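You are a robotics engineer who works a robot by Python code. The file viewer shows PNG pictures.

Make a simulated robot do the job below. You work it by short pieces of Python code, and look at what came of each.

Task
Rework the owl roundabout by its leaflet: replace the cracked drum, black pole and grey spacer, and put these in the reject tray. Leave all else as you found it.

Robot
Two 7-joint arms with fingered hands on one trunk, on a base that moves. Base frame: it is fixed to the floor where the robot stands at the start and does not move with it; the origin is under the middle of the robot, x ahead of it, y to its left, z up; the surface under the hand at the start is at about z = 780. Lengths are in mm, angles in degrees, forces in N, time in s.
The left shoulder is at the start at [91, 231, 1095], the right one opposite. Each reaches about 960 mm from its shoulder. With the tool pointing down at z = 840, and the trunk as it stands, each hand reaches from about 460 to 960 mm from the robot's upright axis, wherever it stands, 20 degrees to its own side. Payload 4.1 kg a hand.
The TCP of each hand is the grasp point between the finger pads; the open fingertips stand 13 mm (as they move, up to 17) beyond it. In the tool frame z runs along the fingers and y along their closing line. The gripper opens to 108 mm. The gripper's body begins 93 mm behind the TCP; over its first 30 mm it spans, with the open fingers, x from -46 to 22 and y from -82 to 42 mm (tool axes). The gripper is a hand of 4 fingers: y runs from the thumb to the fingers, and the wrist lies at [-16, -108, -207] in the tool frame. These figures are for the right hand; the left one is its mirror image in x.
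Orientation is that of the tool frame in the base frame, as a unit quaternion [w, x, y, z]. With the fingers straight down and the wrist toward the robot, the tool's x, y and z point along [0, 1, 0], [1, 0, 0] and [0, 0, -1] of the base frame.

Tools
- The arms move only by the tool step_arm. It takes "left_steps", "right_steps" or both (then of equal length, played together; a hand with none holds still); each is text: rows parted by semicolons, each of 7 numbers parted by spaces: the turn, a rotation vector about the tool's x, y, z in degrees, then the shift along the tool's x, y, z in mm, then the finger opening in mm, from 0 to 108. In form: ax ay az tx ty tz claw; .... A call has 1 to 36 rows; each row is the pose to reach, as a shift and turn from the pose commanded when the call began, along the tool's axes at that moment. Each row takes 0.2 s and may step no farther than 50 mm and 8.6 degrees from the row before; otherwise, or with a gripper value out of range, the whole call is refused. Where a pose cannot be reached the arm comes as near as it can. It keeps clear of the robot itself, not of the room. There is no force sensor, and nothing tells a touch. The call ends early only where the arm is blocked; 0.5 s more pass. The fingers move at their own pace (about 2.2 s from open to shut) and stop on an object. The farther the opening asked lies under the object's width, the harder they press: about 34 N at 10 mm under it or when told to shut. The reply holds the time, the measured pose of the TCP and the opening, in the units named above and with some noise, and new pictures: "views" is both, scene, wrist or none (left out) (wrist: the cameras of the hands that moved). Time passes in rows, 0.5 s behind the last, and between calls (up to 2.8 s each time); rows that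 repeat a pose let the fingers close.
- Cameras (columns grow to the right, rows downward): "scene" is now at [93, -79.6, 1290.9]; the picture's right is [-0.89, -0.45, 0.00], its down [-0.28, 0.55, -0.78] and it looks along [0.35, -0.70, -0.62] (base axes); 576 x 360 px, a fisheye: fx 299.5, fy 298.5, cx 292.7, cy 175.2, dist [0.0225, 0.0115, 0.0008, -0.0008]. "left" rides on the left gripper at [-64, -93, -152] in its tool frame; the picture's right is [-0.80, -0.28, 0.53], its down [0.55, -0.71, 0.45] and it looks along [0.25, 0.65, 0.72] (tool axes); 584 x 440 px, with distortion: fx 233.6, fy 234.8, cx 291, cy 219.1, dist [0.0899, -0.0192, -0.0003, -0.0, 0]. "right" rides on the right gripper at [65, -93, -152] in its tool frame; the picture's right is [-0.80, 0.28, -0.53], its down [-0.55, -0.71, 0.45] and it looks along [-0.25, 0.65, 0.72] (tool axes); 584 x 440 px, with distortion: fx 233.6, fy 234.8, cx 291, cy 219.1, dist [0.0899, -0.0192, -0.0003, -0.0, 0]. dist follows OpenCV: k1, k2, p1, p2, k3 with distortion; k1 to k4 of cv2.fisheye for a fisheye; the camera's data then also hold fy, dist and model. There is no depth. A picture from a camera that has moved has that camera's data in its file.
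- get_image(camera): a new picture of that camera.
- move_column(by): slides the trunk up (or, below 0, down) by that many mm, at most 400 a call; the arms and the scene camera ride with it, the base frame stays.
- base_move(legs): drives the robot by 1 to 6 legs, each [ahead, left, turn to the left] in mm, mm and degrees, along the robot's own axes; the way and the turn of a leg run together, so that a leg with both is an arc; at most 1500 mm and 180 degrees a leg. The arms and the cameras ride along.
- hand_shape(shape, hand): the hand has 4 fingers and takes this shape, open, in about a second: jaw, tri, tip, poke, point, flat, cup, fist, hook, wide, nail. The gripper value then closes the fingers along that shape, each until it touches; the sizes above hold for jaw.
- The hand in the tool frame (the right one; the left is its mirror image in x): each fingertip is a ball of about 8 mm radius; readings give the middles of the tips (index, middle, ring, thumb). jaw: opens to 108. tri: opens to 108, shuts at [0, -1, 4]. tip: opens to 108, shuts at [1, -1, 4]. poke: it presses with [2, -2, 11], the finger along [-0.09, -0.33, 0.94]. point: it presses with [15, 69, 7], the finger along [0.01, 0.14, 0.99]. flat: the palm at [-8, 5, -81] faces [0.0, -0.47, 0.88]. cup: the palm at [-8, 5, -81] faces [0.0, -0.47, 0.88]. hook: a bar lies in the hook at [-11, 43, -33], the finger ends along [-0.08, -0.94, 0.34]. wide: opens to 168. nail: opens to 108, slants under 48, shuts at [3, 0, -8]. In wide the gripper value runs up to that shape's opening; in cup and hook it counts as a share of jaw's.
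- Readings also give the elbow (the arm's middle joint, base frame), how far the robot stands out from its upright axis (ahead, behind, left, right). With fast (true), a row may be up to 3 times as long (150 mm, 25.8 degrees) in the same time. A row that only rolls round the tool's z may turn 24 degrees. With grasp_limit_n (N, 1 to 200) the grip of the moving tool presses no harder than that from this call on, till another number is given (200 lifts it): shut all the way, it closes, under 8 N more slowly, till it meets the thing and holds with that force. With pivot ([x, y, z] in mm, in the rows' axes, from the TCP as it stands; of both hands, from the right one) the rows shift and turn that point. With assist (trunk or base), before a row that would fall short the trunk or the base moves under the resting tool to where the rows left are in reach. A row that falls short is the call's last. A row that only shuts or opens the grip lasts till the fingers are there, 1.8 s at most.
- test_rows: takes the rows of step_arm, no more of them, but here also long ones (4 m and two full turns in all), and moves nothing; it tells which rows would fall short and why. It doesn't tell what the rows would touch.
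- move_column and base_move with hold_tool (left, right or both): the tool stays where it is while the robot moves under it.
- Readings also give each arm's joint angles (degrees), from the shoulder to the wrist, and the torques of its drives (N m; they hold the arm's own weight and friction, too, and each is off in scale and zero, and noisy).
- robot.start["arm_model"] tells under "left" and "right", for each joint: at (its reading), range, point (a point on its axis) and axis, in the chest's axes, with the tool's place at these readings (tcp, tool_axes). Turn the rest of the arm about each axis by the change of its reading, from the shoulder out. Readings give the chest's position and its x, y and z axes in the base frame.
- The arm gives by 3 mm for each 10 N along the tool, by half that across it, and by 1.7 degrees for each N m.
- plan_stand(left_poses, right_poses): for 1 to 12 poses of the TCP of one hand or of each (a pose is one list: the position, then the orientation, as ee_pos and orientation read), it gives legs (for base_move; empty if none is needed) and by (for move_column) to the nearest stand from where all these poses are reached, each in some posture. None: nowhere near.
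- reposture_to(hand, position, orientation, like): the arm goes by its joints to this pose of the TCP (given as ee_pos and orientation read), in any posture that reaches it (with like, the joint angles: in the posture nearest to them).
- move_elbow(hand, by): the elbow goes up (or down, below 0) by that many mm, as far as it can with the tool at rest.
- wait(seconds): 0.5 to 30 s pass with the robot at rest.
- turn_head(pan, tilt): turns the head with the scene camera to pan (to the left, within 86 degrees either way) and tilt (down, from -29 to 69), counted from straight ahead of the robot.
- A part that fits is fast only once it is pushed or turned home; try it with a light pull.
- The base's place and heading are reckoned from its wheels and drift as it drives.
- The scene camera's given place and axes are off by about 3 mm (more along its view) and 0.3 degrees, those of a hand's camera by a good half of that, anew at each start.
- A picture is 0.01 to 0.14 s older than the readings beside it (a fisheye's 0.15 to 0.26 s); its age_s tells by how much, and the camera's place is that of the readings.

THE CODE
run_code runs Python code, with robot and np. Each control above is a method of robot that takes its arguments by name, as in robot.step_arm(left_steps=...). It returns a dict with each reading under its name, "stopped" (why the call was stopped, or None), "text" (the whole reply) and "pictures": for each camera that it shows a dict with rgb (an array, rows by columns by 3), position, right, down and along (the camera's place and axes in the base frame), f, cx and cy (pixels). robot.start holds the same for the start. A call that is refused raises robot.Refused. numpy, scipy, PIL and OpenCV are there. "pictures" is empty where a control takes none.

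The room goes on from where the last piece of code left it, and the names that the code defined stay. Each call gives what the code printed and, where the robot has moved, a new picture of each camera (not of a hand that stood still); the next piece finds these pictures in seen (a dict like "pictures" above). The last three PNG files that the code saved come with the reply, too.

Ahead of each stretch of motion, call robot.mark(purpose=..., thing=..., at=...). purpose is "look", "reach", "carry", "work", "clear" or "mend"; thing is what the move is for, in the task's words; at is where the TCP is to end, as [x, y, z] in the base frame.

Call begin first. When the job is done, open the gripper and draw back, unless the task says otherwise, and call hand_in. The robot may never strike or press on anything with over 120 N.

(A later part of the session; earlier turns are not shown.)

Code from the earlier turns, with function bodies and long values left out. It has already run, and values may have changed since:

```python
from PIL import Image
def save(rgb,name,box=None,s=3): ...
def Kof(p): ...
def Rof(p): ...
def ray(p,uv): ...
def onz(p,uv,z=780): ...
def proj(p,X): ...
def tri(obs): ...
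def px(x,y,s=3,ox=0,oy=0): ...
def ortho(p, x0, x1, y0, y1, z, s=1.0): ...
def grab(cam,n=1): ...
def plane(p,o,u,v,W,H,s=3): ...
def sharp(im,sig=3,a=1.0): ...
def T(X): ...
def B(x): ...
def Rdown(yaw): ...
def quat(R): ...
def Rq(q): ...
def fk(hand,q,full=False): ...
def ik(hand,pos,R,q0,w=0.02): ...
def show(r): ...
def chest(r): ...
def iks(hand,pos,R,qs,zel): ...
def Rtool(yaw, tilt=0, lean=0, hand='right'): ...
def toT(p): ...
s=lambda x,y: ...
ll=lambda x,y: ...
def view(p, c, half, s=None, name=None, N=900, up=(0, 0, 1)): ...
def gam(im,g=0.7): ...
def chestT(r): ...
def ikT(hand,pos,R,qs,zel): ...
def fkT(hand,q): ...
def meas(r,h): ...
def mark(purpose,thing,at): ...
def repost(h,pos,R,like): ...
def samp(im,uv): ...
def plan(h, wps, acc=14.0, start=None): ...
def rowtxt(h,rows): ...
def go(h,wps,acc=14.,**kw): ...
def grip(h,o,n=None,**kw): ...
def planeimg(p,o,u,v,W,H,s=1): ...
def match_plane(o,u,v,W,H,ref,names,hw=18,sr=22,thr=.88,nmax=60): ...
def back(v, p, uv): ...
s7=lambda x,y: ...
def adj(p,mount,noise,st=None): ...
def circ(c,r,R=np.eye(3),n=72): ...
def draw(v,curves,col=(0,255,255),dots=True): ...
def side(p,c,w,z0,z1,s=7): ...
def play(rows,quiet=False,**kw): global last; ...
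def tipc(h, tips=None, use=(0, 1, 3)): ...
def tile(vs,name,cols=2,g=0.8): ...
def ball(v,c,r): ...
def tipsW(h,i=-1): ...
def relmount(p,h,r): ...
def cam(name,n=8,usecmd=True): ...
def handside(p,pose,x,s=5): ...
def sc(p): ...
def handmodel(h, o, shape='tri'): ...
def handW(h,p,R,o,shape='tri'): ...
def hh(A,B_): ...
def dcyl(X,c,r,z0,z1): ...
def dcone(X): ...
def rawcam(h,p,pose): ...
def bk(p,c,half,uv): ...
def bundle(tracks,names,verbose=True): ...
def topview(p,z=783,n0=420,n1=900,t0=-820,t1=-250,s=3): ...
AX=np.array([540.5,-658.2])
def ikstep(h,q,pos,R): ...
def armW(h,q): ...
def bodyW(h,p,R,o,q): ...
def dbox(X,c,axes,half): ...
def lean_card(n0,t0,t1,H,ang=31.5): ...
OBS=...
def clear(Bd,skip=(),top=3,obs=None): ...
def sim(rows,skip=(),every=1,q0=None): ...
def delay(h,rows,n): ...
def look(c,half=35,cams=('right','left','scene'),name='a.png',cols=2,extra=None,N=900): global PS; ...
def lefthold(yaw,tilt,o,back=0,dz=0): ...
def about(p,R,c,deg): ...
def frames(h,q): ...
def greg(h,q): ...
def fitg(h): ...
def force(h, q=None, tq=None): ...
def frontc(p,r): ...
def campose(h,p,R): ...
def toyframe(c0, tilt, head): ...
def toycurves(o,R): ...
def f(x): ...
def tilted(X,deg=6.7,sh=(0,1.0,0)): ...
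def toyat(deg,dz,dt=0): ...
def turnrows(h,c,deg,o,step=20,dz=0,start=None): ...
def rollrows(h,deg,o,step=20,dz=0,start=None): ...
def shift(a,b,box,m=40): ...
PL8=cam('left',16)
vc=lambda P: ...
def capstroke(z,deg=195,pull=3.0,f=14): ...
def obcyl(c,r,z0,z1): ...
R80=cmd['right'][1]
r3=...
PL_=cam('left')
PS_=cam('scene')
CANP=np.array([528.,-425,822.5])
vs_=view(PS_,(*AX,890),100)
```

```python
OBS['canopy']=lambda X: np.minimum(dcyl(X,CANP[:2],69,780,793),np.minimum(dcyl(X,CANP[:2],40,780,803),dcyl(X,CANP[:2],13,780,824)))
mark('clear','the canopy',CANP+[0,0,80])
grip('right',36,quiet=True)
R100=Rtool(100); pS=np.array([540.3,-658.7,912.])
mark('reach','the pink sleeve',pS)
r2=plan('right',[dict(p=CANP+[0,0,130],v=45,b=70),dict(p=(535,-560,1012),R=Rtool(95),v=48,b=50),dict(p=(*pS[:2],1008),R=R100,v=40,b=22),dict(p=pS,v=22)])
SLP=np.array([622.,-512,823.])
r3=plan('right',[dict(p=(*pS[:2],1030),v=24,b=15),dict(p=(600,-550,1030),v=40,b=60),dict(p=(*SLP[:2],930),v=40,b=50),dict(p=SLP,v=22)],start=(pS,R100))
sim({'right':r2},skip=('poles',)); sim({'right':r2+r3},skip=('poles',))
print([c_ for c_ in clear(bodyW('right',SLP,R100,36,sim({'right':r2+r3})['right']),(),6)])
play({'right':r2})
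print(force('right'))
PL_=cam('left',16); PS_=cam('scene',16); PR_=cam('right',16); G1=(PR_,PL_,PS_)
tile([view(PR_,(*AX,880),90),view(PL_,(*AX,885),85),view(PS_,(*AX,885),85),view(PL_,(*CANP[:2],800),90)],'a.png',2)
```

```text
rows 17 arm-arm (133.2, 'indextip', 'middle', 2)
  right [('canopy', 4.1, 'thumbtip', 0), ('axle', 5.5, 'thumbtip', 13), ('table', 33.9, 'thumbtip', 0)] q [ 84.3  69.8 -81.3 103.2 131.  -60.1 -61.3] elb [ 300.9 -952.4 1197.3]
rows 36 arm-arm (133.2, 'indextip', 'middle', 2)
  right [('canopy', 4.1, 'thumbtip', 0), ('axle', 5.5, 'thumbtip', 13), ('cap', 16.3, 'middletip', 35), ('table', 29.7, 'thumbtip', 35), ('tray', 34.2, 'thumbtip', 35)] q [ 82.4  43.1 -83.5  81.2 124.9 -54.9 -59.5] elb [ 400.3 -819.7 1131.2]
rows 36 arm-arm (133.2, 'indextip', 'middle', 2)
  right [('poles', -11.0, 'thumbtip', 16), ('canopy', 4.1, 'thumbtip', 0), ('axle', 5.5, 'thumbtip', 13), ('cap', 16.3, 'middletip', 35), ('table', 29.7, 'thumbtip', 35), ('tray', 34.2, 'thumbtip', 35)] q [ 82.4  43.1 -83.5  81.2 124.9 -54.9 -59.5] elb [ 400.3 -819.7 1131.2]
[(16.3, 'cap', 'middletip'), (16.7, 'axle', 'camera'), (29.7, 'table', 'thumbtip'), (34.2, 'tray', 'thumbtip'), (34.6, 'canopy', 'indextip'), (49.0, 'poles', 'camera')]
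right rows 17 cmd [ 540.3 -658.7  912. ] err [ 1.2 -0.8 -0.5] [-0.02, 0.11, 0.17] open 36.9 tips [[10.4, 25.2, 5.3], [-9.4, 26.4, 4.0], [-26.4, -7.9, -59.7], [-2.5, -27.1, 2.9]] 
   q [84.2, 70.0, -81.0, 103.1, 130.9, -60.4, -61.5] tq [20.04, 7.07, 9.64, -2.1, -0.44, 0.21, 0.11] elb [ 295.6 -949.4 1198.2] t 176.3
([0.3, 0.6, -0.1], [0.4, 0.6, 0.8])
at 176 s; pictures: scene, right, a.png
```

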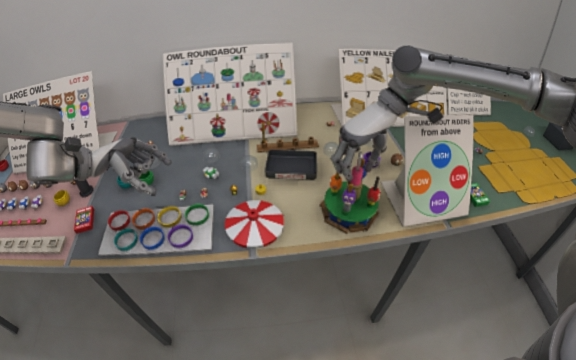

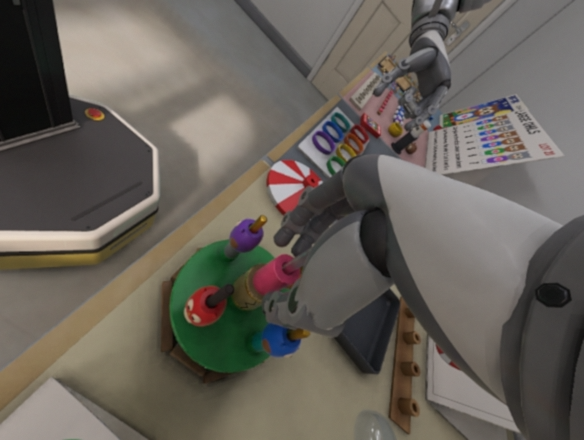

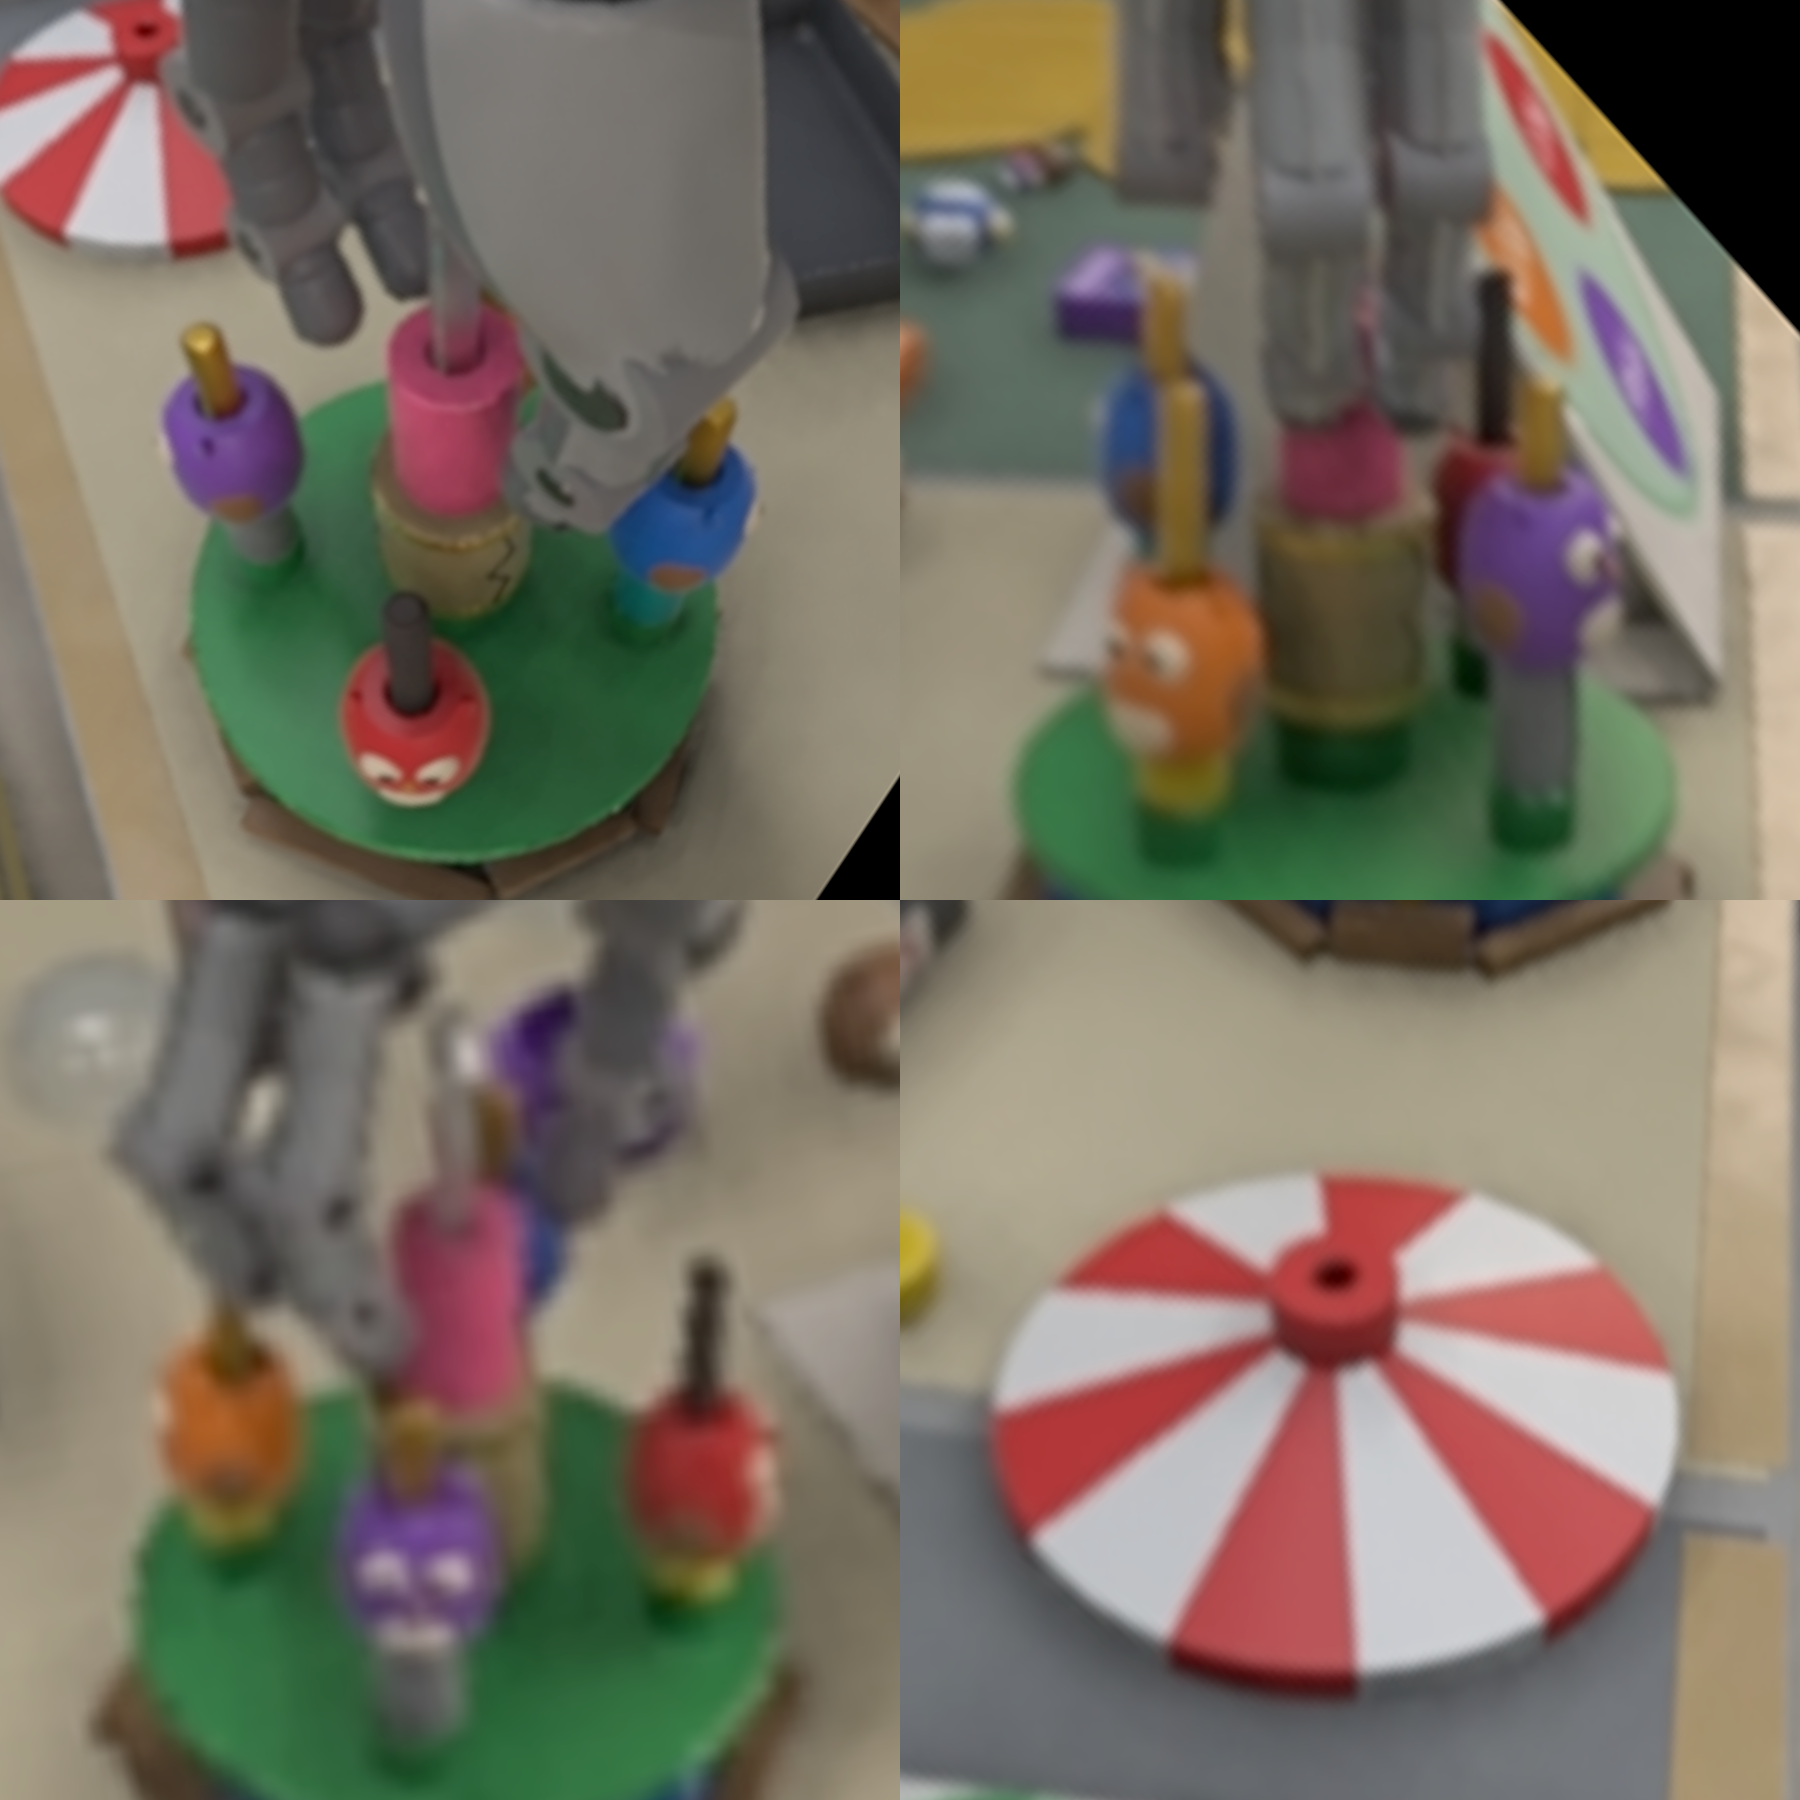

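```python
vr=view(PR_,(*AX,880),90); vl=view(PL_,(*AX,885),85); vs_=view(PS_,(*AX,885),85)
pts={'purple':[(vr,(203,335)),(vl,(640,388)),(vs_,(415,520))],'black':[(vr,(405,607)),(vl,(595,276)),(vs_,(707,370))],'blue':[(vr,(724,407)),(vl,(262,277)),(vs_,(495,202))],'sleeve':[(vr,(457,350)),(vs_,(457,322))]}
for k,o in pts.items():
    X,res=tri(o); d_=X[:2]-AX; print(k,X,round(np.hypot(*d_),1),round(np.degrees(np.arctan2(d_[1],d_[0]))%360,1),res)
s1=side(PL_,AX,70,812,925,8); Image.fromarray(s1).save('a.png')
```

```text
purple [ 503.2 -633.6  907.9] 44.6 146.6 [[2.8, 2.3], [3.3, -2.1], [-3.6, 0.3]]
black [ 515.6 -697.9  908.7] 46.9 237.9 [[5.3, 1.8], [2.3, -4.5], [-3.7, 5.0]]
blue [ 580.1 -686.   908.2] 48.4 324.9 [[0.1, 0.3], [3.0, 3.8], [-0.9, -4.9]]
sleeve [ 541.1 -660.1  915.2] 2.0 287.9 [[0.2, -0.5], [0.4, 0.3]]
at 176 s; pictures: a.png
```

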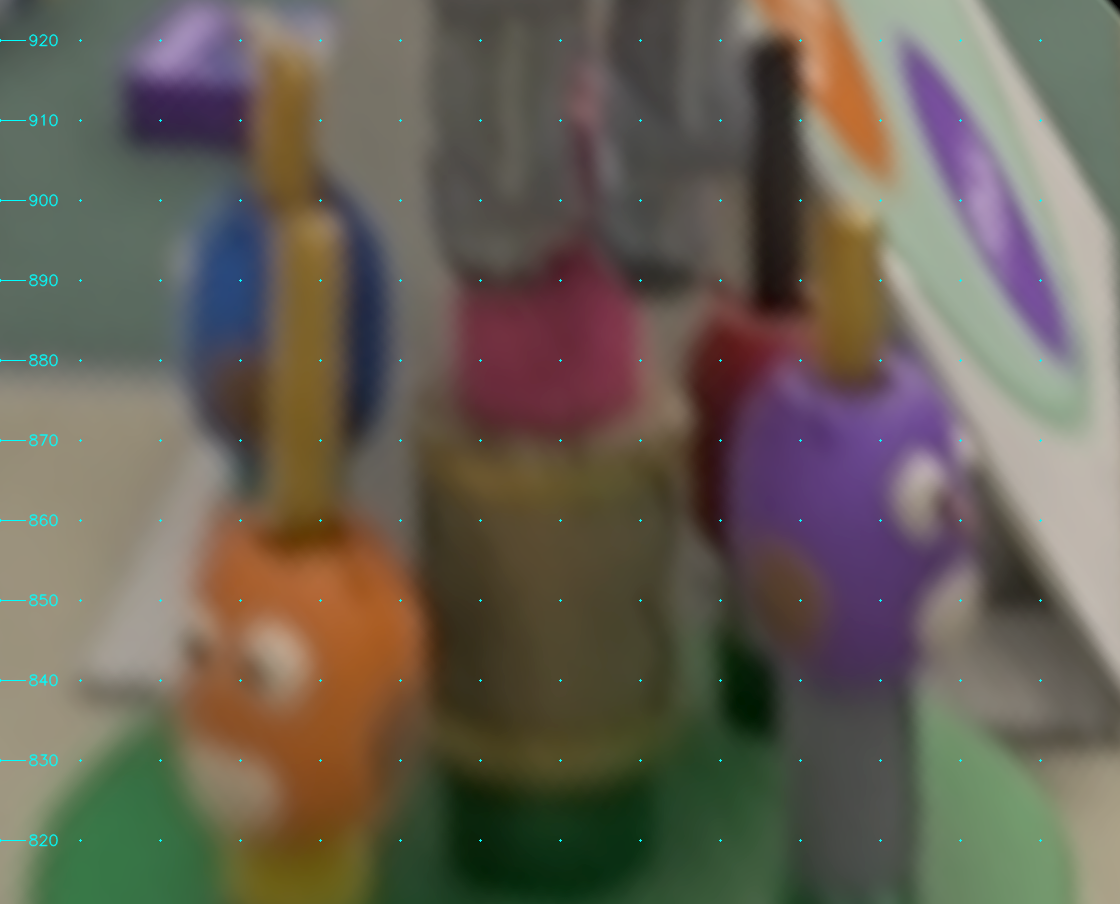

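```python
AX=np.array([541.3,-659.6]); OBS['axle']=obcyl(AX,4.5,870,963)
pS=np.array([540.8,-659.3,910.])
play({'right':[(pS,R100,36),(pS,R100,0)]},grasp_limit_n=7)
print(tipc('right'),force('right'))
SLP=np.array([625.,-512,821.])
mark('carry','the pink sleeve',SLP)
r3=plan('right',[dict(p=(*pS[:2],1022),v=22,b=12),dict(p=(600,-555,1022),v=40,b=60),dict(p=(*SLP[:2],925),v=40,b=50),dict(p=SLP,v=22)])
sim({'right':r3},skip=('poles',))
play({'right':r3})
print(tipc('right'),force('right'))
PL_=cam('left',16); PS_=cam('scene',16); PR_=cam('right',16)
cyl=lambda c,r,zs,n=24:[circ((c[0],c[1],z),r,n=n) for z in zs]
ex=cyl(SLP,12,(781,784,826))
tile([draw(view(P,SLP+[0,0,-15],50,N=600),ex) for P in (PR_,PL_,PS_)]+[view(P,(*AX,880),90,N=600) for P in (PR_,PL_,PS_)],'a.png',3)
```

```text
right rows 2 cmd [ 540.8 -659.3  910. ] err [-0.9 -0.9 -0.3] [0.0, 0.0, 0.17] open 18.4 tips [[8.9, 14.0, 4.8], [-8.8, 15.5, 3.8], [-27.1, -7.4, -62.2], [0.1, -18.7, 3.4]] 
   q [84.0, 70.1, -81.0, 103.2, 130.8, -60.3, -61.7] tq [19.3, 6.28, 9.64, -2.7, -0.48, 0.19, -0.01] elb [ 295.8 -952.6 1197.3] t 178.0
(array([ 1.4, -0.6]), np.float64(9.954303846285288), np.float64(-4.0)) ([-0.4, 0.2, 1.1], [0.4, 0.6, 0.8])
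rows 18 arm-arm (214.6, 'indextip', 'palm', 15)
  right [('axle', 0.1, 'thumbtip', 0), ('cap', 25.2, 'middletip', 17), ('table', 27.7, 'thumbtip', 17), ('tray', 36.2, 'thumbtip', 17), ('canopy', 43.1, 'indextip', 17)] q [ 82.1  42.6 -83.2  80.2 124.8 -55.4 -60. ] elb [ 401.2 -817.5 1128.4]
right rows 18 cmd [ 625. -512.  821.] err [-1.  -0.5  1.4] [-0.02, 0.11, 0.17] open 16.5 tips [[8.9, 14.0, 4.8], [-8.8, 15.5, 3.8], [-27.0, -5.4, -70.6], [0.1, -18.7, 3.4]] 
   q [82.1, 43.0, -83.1, 80.7, 124.6, -55.3, -60.0] tq [25.25, 7.44, 9.16, -1.44, -0.45, 0.31, 0.08] elb [ 396.  -820.  1131.8] t 182.1
(array([ 1.4, -0.6]), np.float64(9.954303846285288), np.float64(-4.0)) ([-0.1, 0.1, 0.0], [0.4, 0.6, 0.8])
at 182 s; pictures: scene, right, a.png
```

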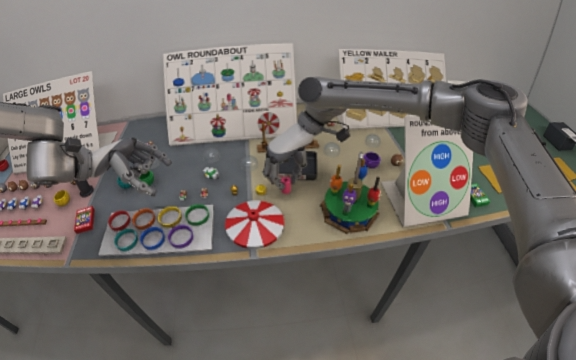

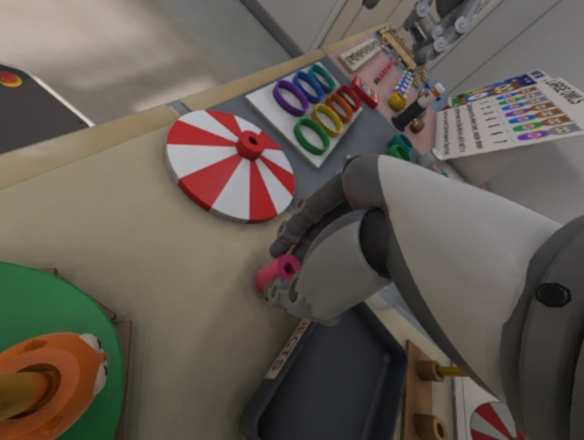

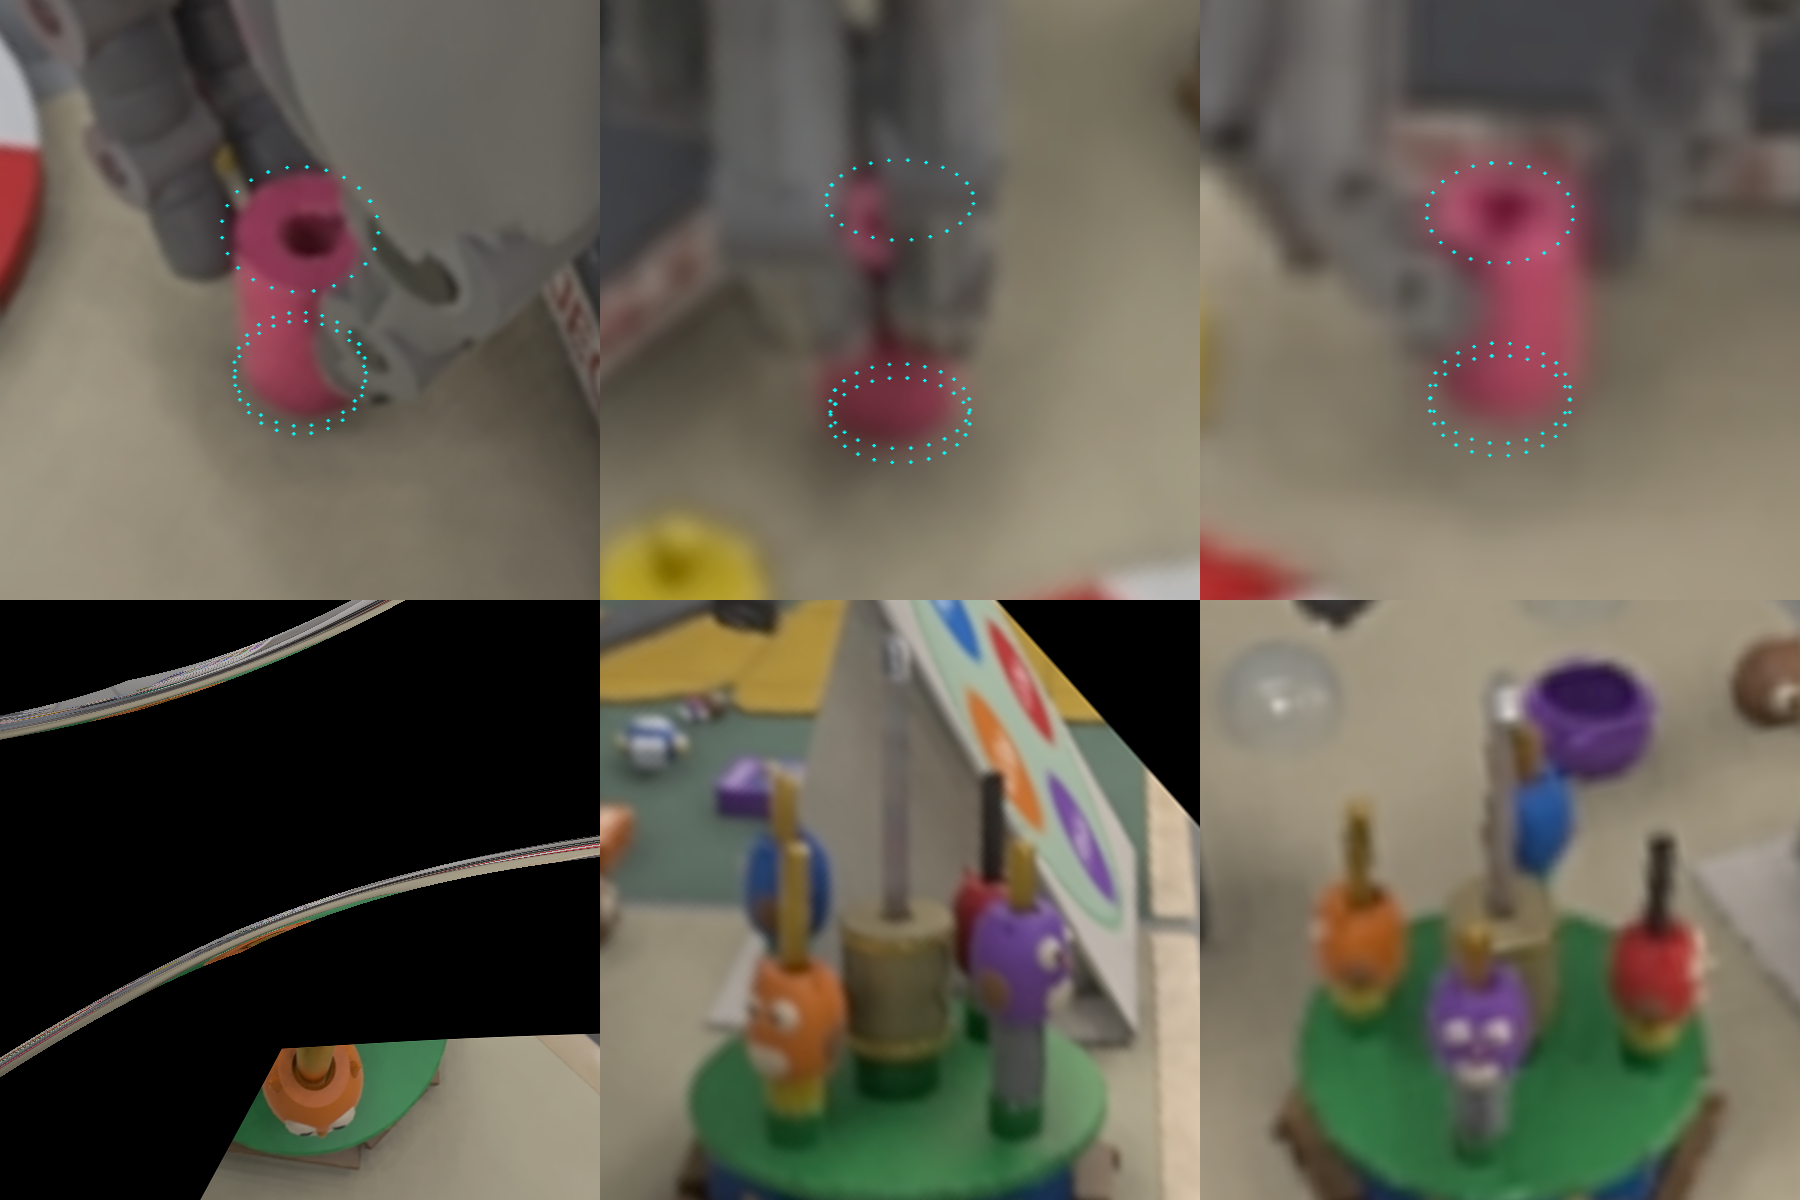

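```python
SLP[2]=815.5
go('right',[dict(p=SLP,v=3)],acc=4)
print(force('right'))
G2=(PR_,PL_,PS_)
def pol(hd,r=46.2): return AX+r*np.array([np.cos(np.radians(hd)),np.sin(np.radians(hd))])
ims=[side(PL8,pol(148.5)+[-0.8,1.4],22,812,916,8),side(PL8,pol(58.5)+[-0.8,1.4],22,812,916,8),side(PL_,pol(145.7),22,812,916,8),side(PL_,pol(55.7),22,812,916,8),side(PS_,pol(235.7),22,812,916,8)]
Image.fromarray(np.hstack(ims)).save('a.png')
```

```text
right rows 3 cmd [ 625.  -512.   815.5] err [-0.5 -0.1 -0.6] [-0.02, 0.11, 0.17] open 17.0 tips [[8.9, 14.0, 4.8], [-8.8, 15.5, 3.8], [-27.0, -5.4, -70.6], [0.1, -18.7, 3.4]] 
   q [81.5, 42.7, -83.1, 80.3, 124.3, -55.2, -60.4] tq [24.58, 7.62, 9.55, -1.53, -0.46, 0.19, -0.02] elb [ 399.3 -817.2 1125.7] t 183.2
([-0.1, 0.6, 0.3], [0.4, 0.6, 0.8])
at 183 s; pictures: scene, right, a.png
```

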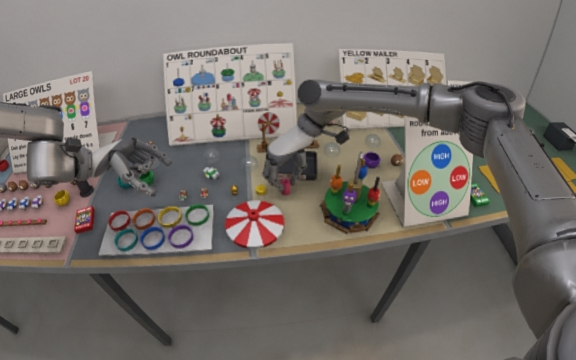

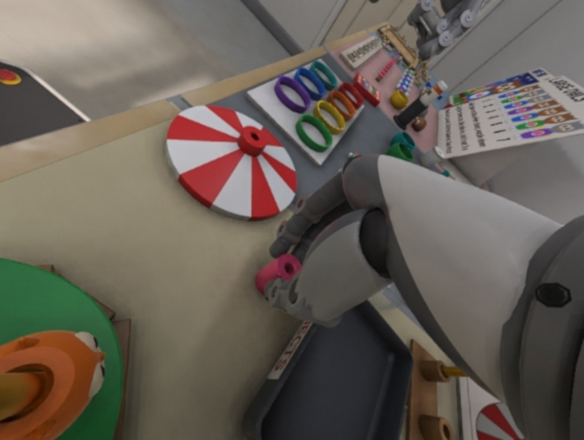

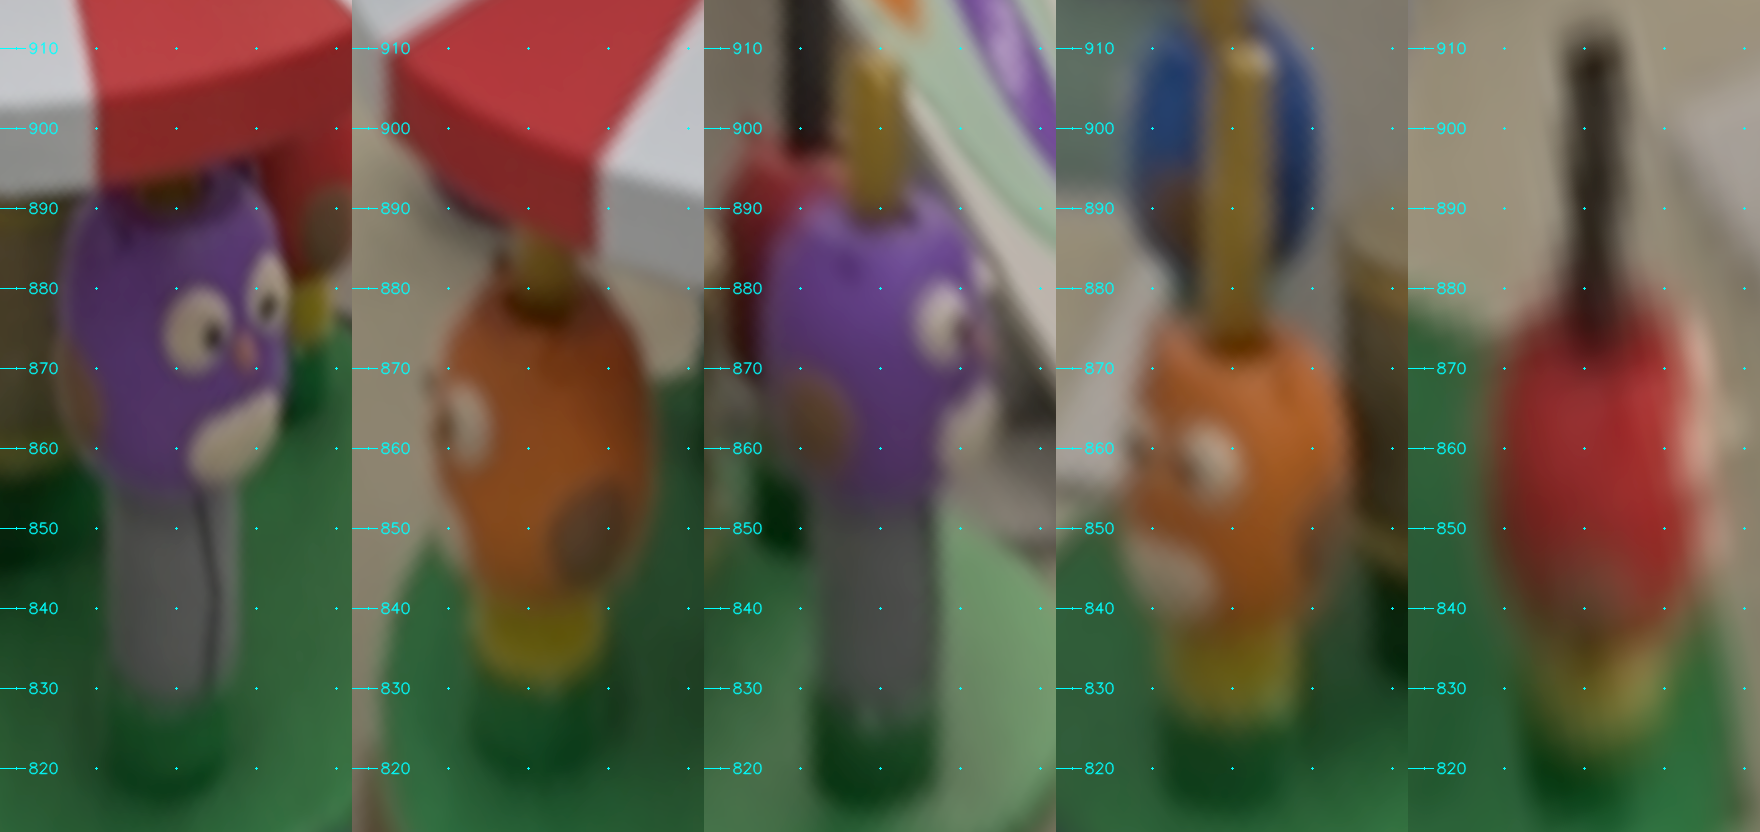

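```python
SLP[2]=814.2
play({'right':[(SLP,R100,0)]}); print(force('right'))
OBS['sleeve']=obcyl(SLP,12,780,823)
def owlob(c,z0):
    return lambda X: np.minimum(dcyl(X,c,14.5,z0+8,z0+27),dcyl(X,c,11,z0,z0+35))
ON=dict(blackpole=1,redowl=1,redbead=1,purpowl=1,purpsp=1,drum=1)
def settoy(phi):
    # phi: heading of the red owl's pole
    global PHI; PHI=phi
    for k in [k for k in OBS if k.startswith('t_')]+['poles','deck']: OBS.pop(k,None)
    c={k:pol(phi+a) for k,a in (('red',0),('blue',90),('orange',180),('purple',270))}
    OBS['t_deck']=obcyl(AX,66,780,820.5); OBS['t_hub']=obcyl(AX,13.5,820,836); OBS['axle']=obcyl(AX,4.2,830,963)
    if ON['drum']: OBS['t_drum']=obcyl(AX,17,835,875)
    for k in c:
        OBS['t_sock_'+k]=obcyl(c[k],8,820,830)
        if k!='red' or ON['blackpole']: OBS['t_pole_'+k]=obcyl(c[k],3.5,820,909)
    OBS['t_owl_blue']=owlob(c['blue'],856); OBS['t_sp_blue']=obcyl(c['blue'],8,830,856)
    OBS['t_owl_orange']=owlob(c['orange'],840); OBS['t_sp_orange']=obcyl(c['orange'],8,830,840)
    if ON['redowl']: OBS['t_owl_red']=owlob(c['red'],840)
    if ON['redbead']: OBS['t_sp_red']=obcyl(c['red'],8,830,840)
    if ON['purpowl']: OBS['t_owl_purple']=owlob(c['purple'],856)
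    if ON['purpsp']: OBS['t_sp_purple']=obcyl(c['purple'],8,830,856)
settoy(235.7)
def gripscan(h,c,z,os_,skip,yaws,tilts,top=8,shape='tri',leans=(0,)):
    out=[]
    for yaw in yaws:
        for tl in tilts:
          for ln in leans:
            R=Rtool(yaw,tl,ln,hand=h); p=np.array([c[0],c[1],z])-R@[0,0,3.6]
            w=min(clear(handW(h,p+[0,0,dz],R,o,shape),skip,1)[0] for o in os_ for dz in (0,15,35))
            out.append((w[0],yaw,tl,ln,w[1],w[2]))
    return sorted(out,reverse=True)[:top] if top else out
print('red owl'); [print(o) for o in gripscan('right',pol(235.7),857,(22,40),('t_owl_red','t_sp_red','t_sock_red','t_deck'),range(-60,121,15),(0,),0)]
print('bead'); [print(o) for o in gripscan('right',pol(235.7),835,(10,28),('t_owl_red','t_sp_red','t_sock_red','t_deck','t_pole_red'),range(-60,121,15),(0,),0)]
print('purple owl'); [print(o) for o in gripscan('right',pol(145.7),873,(22,40),('t_owl_purple','t_sp_purple','t_sock_purple','t_deck'),range(15,166,15),(0,-15),0)]
```

```text
right rows 1 cmd [ 625.  -512.   814.2] err [-0.4 -0.6  0.3] [0.0, 0.0, 0.17] open 17.1 tips [[8.9, 14.0, 4.8], [-8.8, 15.5, 3.8], [-27.0, -5.4, -70.6], [0.1, -18.7, 3.4]] 
   q [81.4, 42.7, -83.1, 80.2, 124.3, -55.2, -60.5] tq [23.78, 6.6, 8.57, -1.93, -0.38, 0.1, 0.04] elb [ 399.3 -817.2 1125.7] t 183.9
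([0.2, 0.0, 2.0], [0.4, 0.6, 0.8])
red owl
(4.7, -60, 0, 0, 't_owl_purple', 'thumb')
(6.5, -45, 0, 0, 't_pole_red', 'thumbtip')
(6.5, -30, 0, 0, 't_pole_red', 'thumbtip')
(3.1, -15, 0, 0, 't_owl_blue', 'index')
(1.6, 0, 0, 0, 't_drum', 'index')
(-6.3, 15, 0, 0, 't_drum', 'index')
(-12.1, 30, 0, 0, 't_drum', 'index')
(-12.9, 45, 0, 0, 't_drum', 'indextip')
(-12.1, 60, 0, 0, 't_drum', 'middle')
(-13.3, 75, 0, 0, 't_drum', 'middletip')
(-10.2, 90, 0, 0, 't_drum', 'middle')
(-15.0, 105, 0, 0, 'axle', 'palm')
(-13.6, 120, 0, 0, 'axle', 'palm')
bead
(0.2, -60, 0, 0, 't_owl_purple', 'thumb')
(9.3, -45, 0, 0, 't_owl_purple', 'thumb')
(9.7, -30, 0, 0, 't_owl_blue', 'index')
(3.8, -15, 0, 0, 't_owl_blue', 'index')
(0.2, 0, 0, 0, 't_drum', 'index')
(-8.0, 15, 0, 0, 't_drum', 'index')
(-14.9, 30, 0, 0, 't_drum', 'index')
(-14.9, 45, 0, 0, 't_drum', 'index')
(-13.8, 60, 0, 0, 't_drum', 'middle')
(-15.3, 75, 0, 0, 't_drum', 'middle')
(-10.6, 90, 0, 0, 't_drum', 'middle')
(-15.0, 105, 0, 0, 'axle', 'palm')
(-13.6, 120, 0, 0, 'axle', 'palm')
purple owl
(-11.5, 15, 0, 0, 'axle', 'ring')
(1.4, 15, -15, 0, 't_drum', 'middletip')
(-6.4, 30, 0, 0, 'axle', 'palm')
(6.5, 30, -15, 0, 't_pole_purple', 'thumbtip')
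(-1.0, 45, 0, 0, 'axle', 'palm')
(6.5, 45, -15, 0, 't_pole_purple', 'thumbtip')
(3.4, 60, 0, 0, 'axle', 'palm')
(6.5, 60, -15, 0, 't_pole_purple', 'thumbtip')
(5.5, 75, 0, 0, 'axle', 'ring')
(6.5, 75, -15, 0, 't_pole_purple', 'thumbtip')
(6.5, 90, 0, 0, 't_pole_purple', 'thumbtip')
(6.5, 90, -15, 0, 't_pole_purple', 'thumbtip')
(2.4, 105, 0, 0, 't_drum', 'thumbtip')
(2.8, 105, -15, 0, 't_drum', 'thumbtip')
(-4.3, 120, 0, 0, 't_drum', 'thumbtip')
(-3.6, 120, -15, 0, 't_drum', 'thumbtip')
(-9.6, 135, 0, 0, 'axle', 'thumb')
(-7.5, 135, -15, 0, 't_drum', 'thumbtip')
(-17.4, 150, 0, 0, 'axle', 'thumb')
(-10.2, 150, -15, 0, 'axle', 'thumb')
(-7.5, 165, 0, 0, 'axle', 'thumb')
(-18.3, 165, -15, 0, 'axle', 'thumb')
at 184 s; pictures: scene
```

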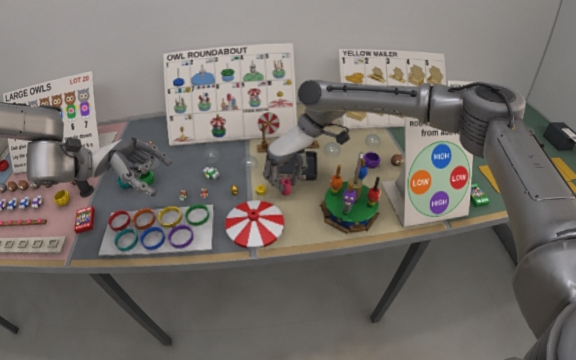

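```python
ON.update(purpowl=0); settoy(235.7)
print('grey spacer'); [print(o) for o in gripscan('right',pol(145.7),849,(10,28),('t_sp_purple','t_sock_purple','t_deck','t_pole_purple'),range(45,106,15),(0,-10,-20),0)]
print('teal spacer, left'); [print(o) for o in gripscan('left',pol(145.7),849,(10,26),('t_sp_purple','t_sock_purple','t_deck','t_pole_purple'),range(15,91,15),(0,20,40),0)]
ON.update(purpsp=0,redowl=0,redbead=0,blackpole=0); settoy(235.7)
def drumscan(h,yaws,tilts,z=867,top=10,leans=(0,)):
    out=[]
    for yaw in yaws:
        for tl in tilts:
          for ln in leans:
            R=Rtool(yaw,tl,ln,hand=h); p=np.array([*AX,z])-R@[0,0,3.6]
            w=min(clear(handW(h,p+[0,0,dz],R,o,'tri'),('t_drum','t_hub'),1)[0] for o in (28,42) for dz in (0,12,25,45))
            out.append((w[0],yaw,tl,ln,w[1],w[2]))
    return sorted(out,reverse=True)[:top]
print('drum right'); [print(o) for o in drumscan('right',range(-60,170,6),(20,26,32,40))]
print('drum left'); [print(o) for o in drumscan('left',range(-60,130,6),(20,26,32,40),top=14)]
```

```text
grey spacer
(-10.3, 45, 0, 0, 'axle', 'palm')
(8.6, 45, -10, 0, 'axle', 'palm')
(12.2, 45, -20, 0, 't_drum', 'middletip')
(-9.9, 60, 0, 0, 'axle', 'palm')
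(9.9, 60, -10, 0, 'axle', 'palm')
(16.1, 60, -20, 0, 't_drum', 'middletip')
(-11.8, 75, 0, 0, 'axle', 'palm')
(8.7, 75, -10, 0, 'axle', 'palm')
(16.9, 75, -20, 0, 't_drum', 'thumbtip')
(-12.5, 90, 0, 0, 'axle', 'palm')
(5.6, 90, -10, 0, 'axle', 'palm')
(10.4, 90, -20, 0, 't_owl_red', 'thumb')
(-9.8, 105, 0, 0, 'axle', 'palm')
(1.3, 105, -10, 0, 'axle', 'palm')
(5.7, 105, -20, 0, 't_drum', 'thumbtip')
teal spacer, left
(-1.9, 15, 0, 0, 't_drum', 'index')
(3.1, 15, 20, 0, 't_drum', 'indextip')
(4.6, 15, 40, 0, 't_drum', 'indextip')
(4.9, 30, 0, 0, 't_drum', 'index')
(8.1, 30, 20, 0, 't_drum', 'indextip')
(9.7, 30, 40, 0, 't_drum', 'indextip')
(10.7, 45, 0, 0, 't_drum', 'index')
(12.2, 45, 20, 0, 't_drum', 'indextip')
(13.7, 45, 40, 0, 't_drum', 'indextip')
(15.6, 60, 0, 0, 't_drum', 'indextip')
(16.1, 60, 20, 0, 't_drum', 'indextip')
(17.5, 60, 40, 0, 't_drum', 'indextip')
(12.7, 75, 0, 0, 't_pole_red', 'thumb')
(18.1, 75, 20, 0, 't_drum', 'thumbtip')
(18.2, 75, 40, 0, 't_drum', 'thumbtip')
(4.7, 90, 0, 0, 't_pole_red', 'thumb')
(12.1, 90, 20, 0, 't_owl_red', 'thumb')
(14.0, 90, 40, 0, 't_drum', 'thumbtip')
drum right
(-5.7, 108, 20, 0, 't_pole_orange', 'ring')
(-5.7, 18, 20, 0, 't_pole_blue', 'ring')
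(-6.3, 162, 20, 0, 't_pole_purple', 'middle')
(-6.3, 108, 26, 0, 't_owl_blue', 'thumb')
(-6.4, 18, 26, 0, 't_owl_blue', 'middle')
(-6.6, 102, 20, 0, 't_pole_orange', 'middle')
(-6.9, 12, 20, 0, 't_owl_blue', 'middle')
(-7.2, 156, 40, 0, 't_pole_purple', 'index')
(-7.6, 150, 40, 0, 't_pole_orange', 'ring')
(-7.7, 24, 26, 0, 't_pole_blue', 'ring')
drum left
(-3.9, 84, 40, 0, 't_pole_purple', 'ring')
(-4.2, 96, 20, 0, 't_pole_purple', 'middle')
(-4.2, 6, 20, 0, 't_pole_orange', 'middle')
(-5.1, 90, 40, 0, 't_pole_purple', 'middle')
(-5.2, 78, 40, 0, 't_pole_purple', 'ring')
(-5.9, 90, 26, 0, 't_pole_purple', 'ring')
(-6.1, 90, 32, 0, 't_pole_purple', 'middle')
(-6.5, 72, 40, 0, 't_pole_purple', 'ring')
(-6.7, 84, 32, 0, 't_pole_purple', 'ring')
(-7.3, 66, 40, 0, 't_pole_purple', 'ring')
(-7.5, 54, 40, 0, 't_pole_purple', 'ring')
(-7.5, 48, 40, 0, 't_owl_orange', 'middletip')
(-7.6, 126, 26, 0, 't_pole_purple', 'middle')
(-7.7, 60, 40, 0, 't_pole_purple', 'ring')
at 184 s; pictures: none, as the robot has not moved
```

```python
def drumscan(h,yaws,tilts,z=869.5,top=10,leans=(0,),shape='tri',os_=(28,40)):
    out=[]
    for yaw in yaws:
        for tl in tilts:
          for ln in leans:
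            R=Rtool(yaw,tl,ln,hand=h); p=np.array([*AX,z])-R@[0,0,3.6]
            cl=sorted(sum([clear(handW(h,p+[0,0,dz],R,o,shape),('t_drum','t_hub'),2) for o in os_ for dz in (0,15,35)],[]))
            w=cl[0]; w2=[c_ for c_ in cl if c_[1]!=w[1]][0]
            out.append((w[0],yaw,tl,ln,w[1],w[2],w2))
    return sorted(out,reverse=True)[:top]
print('right tri'); [print(o) for o in drumscan('right',range(-180,180,6),(10,15,20,28,36),top=14)]
print('right tip'); [print(o) for o in drumscan('right',range(-180,180,6),(10,15,20,28),top=8,shape='tip')]
print('right jaw'); [print(o) for o in drumscan('right',range(-180,180,6),(10,15,20,28),top=5,shape='jaw')]
```

```text
right tri
(7.0, -90, 20, 0, 't_owl_orange', 'thumbtip', (7.2, 't_owl_blue', 'indextip'))
(6.8, -90, 28, 0, 't_pole_purple', 'thumb', (6.9, 't_owl_orange', 'thumbtip'))
(4.3, -84, 20, 0, 't_owl_blue', 'indextip', (8.1, 't_pole_purple', 'thumb'))
(4.2, -96, 20, 0, 't_owl_orange', 'thumbtip', (6.0, 't_pole_purple', 'ring'))
(4.1, -84, 15, 0, 'axle', 'palm', (4.1, 't_owl_blue', 'indextip'))
(4.1, -90, 15, 0, 'axle', 'palm', (7.0, 't_owl_blue', 'indextip'))
(4.1, -96, 28, 0, 't_owl_orange', 'thumbtip', (6.8, 't_pole_purple', 'ring'))
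(4.1, -96, 15, 0, 'axle', 'palm', (4.3, 't_owl_orange', 'thumbtip'))
(4.0, -96, 36, 0, 't_owl_orange', 'thumbtip', (6.3, 't_pole_purple', 'thumb'))
(2.8, -84, 28, 0, 't_pole_purple', 'thumb', (4.8, 't_owl_blue', 'indextip'))
(2.3, -90, 36, 0, 't_pole_purple', 'thumb', (6.7, 't_owl_orange', 'thumbtip'))
(1.7, -102, 15, 0, 't_owl_orange', 'thumbtip', (2.0, 't_pole_purple', 'ring'))
(1.6, -78, 20, 0, 't_owl_blue', 'indextip', (3.7, 't_pole_purple', 'thumb'))
(1.5, -102, 28, 0, 't_owl_orange', 'thumbtip', (2.0, 't_pole_purple', 'ring'))
right tip
(8.1, -84, 20, 0, 't_pole_purple', 'thumb', (8.9, 'axle', 'thumbtip'))
(7.0, -90, 20, 0, 't_owl_orange', 'thumbtip', (8.9, 'axle', 'thumbtip'))
(6.8, -90, 28, 0, 't_pole_purple', 'thumb', (6.9, 't_owl_orange', 'thumbtip'))
(4.2, -96, 20, 0, 't_owl_orange', 'thumbtip', (6.0, 't_pole_purple', 'ring'))
(4.1, -78, 15, 0, 'axle', 'palm', (7.2, 't_pole_purple', 'thumb'))
(4.1, -84, 15, 0, 'axle', 'palm', (9.9, 't_owl_orange', 'thumbtip'))
(4.1, -90, 15, 0, 'axle', 'palm', (7.0, 't_owl_orange', 'thumbtip'))
(4.1, -96, 28, 0, 't_owl_orange', 'thumbtip', (6.8, 't_pole_purple', 'ring'))
right jaw
(7.0, -90, 20, 0, 't_owl_orange', 'thumbtip', (7.2, 't_owl_blue', 'indextip'))
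(6.8, -90, 28, 0, 't_pole_purple', 'thumb', (6.9, 't_owl_orange', 'thumbtip'))
(4.3, -84, 20, 0, 't_owl_blue', 'indextip', (8.1, 't_pole_purple', 'thumb'))
(4.2, -96, 20, 0, 't_owl_orange', 'thumbtip', (8.9, 'axle', 'thumbtip'))
(4.1, -84, 15, 0, 'axle', 'palm', (4.1, 't_owl_blue', 'indextip'))
at 184 s; pictures: none, as the robot has not moved
```

```python
for phi in (235.7,272,205):
    settoy(phi)
    for z in (871,877,883):
        print(phi,z,[o[:6] for o in drumscan('left',range(-30,121,5),(-15,0,8,15,22,30),z=z,top=3,os_=(28,38))])
settoy(235.7)
for z in (871,877,883):
    print('rel',z,[o[:6] for o in drumscan('left',range(-180,180,5),(8,15,22),z=z,top=8,os_=(28,38))])
```

```text
235.7 871 [(0.4, 110, -15, 0, 't_owl_blue', 'thumb'), (0.4, 105, -15, 0, 't_pole_orange', 'index'), (0.3, 25, -15, 0, 't_owl_orange', 'middletip')]
235.7 877 [(4.7, 105, 0, 0, 'axle', 'palm'), (4.7, 100, 0, 0, 'axle', 'palm'), (3.7, 110, 0, 0, 't_pole_purple', 'middle')]
235.7 883 [(7.3, 100, 0, 0, 't_owl_orange', 'indextip'), (7.1, 105, 0, 0, 't_pole_purple', 'middle'), (5.9, 100, 8, 0, 't_pole_purple', 'middle')]
272 871 [(-0.5, 60, -15, 0, 'card', 'camera'), (-0.6, 55, -15, 0, 't_owl_blue', 'index'), (-0.9, 55, 0, 0, 'axle', 'palm')]
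272 877 [(2.6, 50, 8, 0, 't_pole_orange', 'ring'), (2.5, 55, 0, 0, 't_owl_orange', 'middletip'), (2.5, 50, 0, 0, 't_owl_blue', 'indextip')]
272 883 [(4.7, 55, 0, 0, 't_pole_orange', 'middle'), (3.3, 50, 8, 0, 't_owl_blue', 'indextip'), (3.1, 50, 0, 0, 't_owl_blue', 'indextip')]
205 871 [(0.4, -10, -15, 0, 't_owl_blue', 'index'), (0.2, -5, -15, 0, 't_owl_orange', 'middletip'), (-0.9, 85, 0, 0, 'axle', 'palm')]
205 877 [(4.7, 75, 0, 0, 'axle', 'palm'), (4.7, 70, 0, 0, 'axle', 'palm'), (3.5, 65, 0, 0, 't_owl_orange', 'indextip')]
205 883 [(7.5, 70, 0, 0, 't_owl_orange', 'indextip'), (6.6, 75, 0, 0, 't_pole_purple', 'middle'), (5.9, 65, 0, 0, 't_owl_orange', 'indextip')]
rel 871 [(5.9, -155, 22, 0, 't_owl_orange', 'thumbtip'), (5.8, -160, 22, 0, 't_owl_blue', 'thumb'), (4.9, -155, 15, 0, 'axle', 'palm'), (4.9, -160, 15, 0, 'axle', 'palm'), (4.9, -165, 15, 0, 'axle', 'palm'), (3.9, -150, 15, 0, 't_owl_orange', 'thumbtip'), (3.8, -150, 22, 0, 't_owl_orange', 'thumbtip'), (3.2, -165, 22, 0, 't_owl_blue', 'thumb')]
rel 877 [(8.7, -160, 15, 0, 'axle', 'palm'), (8.5, -155, 15, 0, 't_owl_orange', 'thumbtip'), (8.2, -160, 22, 0, 't_owl_blue', 'thumb'), (7.9, -155, 22, 0, 't_pole_blue', 'ring'), (7.1, -165, 15, 0, 't_owl_blue', 'thumbtip'), (5.4, -150, 15, 0, 't_pole_blue', 'ring'), (5.3, -165, 22, 0, 't_owl_blue', 'thumb'), (4.4, -145, 8, 0, 'axle', 'palm')]
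rel 883 [(8.9, -155, 22, 0, 'axle', 'thumbtip'), (8.9, -155, 15, 0, 'axle', 'thumbtip'), (8.9, -155, 8, 0, 'axle', 'thumbtip'), (8.9, -160, 22, 0, 'axle', 'thumbtip'), (8.9, -160, 15, 0, 'axle', 'thumbtip'), (8.9, -160, 8, 0, 'axle', 'thumbtip'), (8.9, -165, 8, 0, 'axle', 'thumbtip'), (8.8, -150, 8, 0, 't_owl_orange', 'thumbtip')]
at 184 s; pictures: none, as the robot has not moved
```

```python
ON.update(blackpole=1,redowl=1,redbead=1,purpowl=1,purpsp=1,drum=1); settoy(235.7)
mark('clear','the pink sleeve',SLP+[0,0,60])
grip('right',38,quiet=True)
R85=Rtool(85); pP=np.array([503.2,-633.6,874.6])
r2=plan('right',[dict(p=SLP+[0,0,110],v=40,b=60),dict(p=(530,-580,965),R=Rtool(88),v=45,b=40,o=41),dict(p=(*pP[:2],955),R=R85,v=40,b=20),dict(p=pP,v=18)])
sim({'right':r2},skip=('sleeve',))
```

```text
rows 15 arm-arm (206.3, 'indextip', 'middle', 2)
  right [('t_owl_purple', 5.1, 'thumbtip', 13), ('axle', 6.6, 'palm', 14), ('t_pole_red', 10.4, 'thumb', 14), ('t_drum', 12.1, 'thumbtip', 14), ('t_owl_red', 12.7, 'thumbtip', 14), ('cap', 14.0, 'middletip', 0), ('t_pole_purple', 16.1, 'thumbtip', 12), ('t_sp_purple', 16.9, 'thumbtip', 14), ('t_pole_orange', 21.9, 'ring', 14), ('table', 27.9, 'thumbtip', 0), ('tray', 30.4, 'thumbtip', 0), ('t_owl_orange', 32.6, 'middletip', 14), ('t_hub', 34.3, 'thumbtip', 14), ('t_sp_red', 34.3, 'thumbtip', 14), ('canopy', 34.8, 'indextip', 0), ('t_sock_purple', 37.4, 'thumbtip', 14), ('t_sock_red', 42.0, 'thumbtip', 14), ('t_deck', 42.1, 'thumbtip', 14)] q [ 86.4  73.7 -91.7 119.1 116.9 -39.2 -37.5] elb [ 281.7 -966.4 1207.6]
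at 185 s; pictures: scene, right
```

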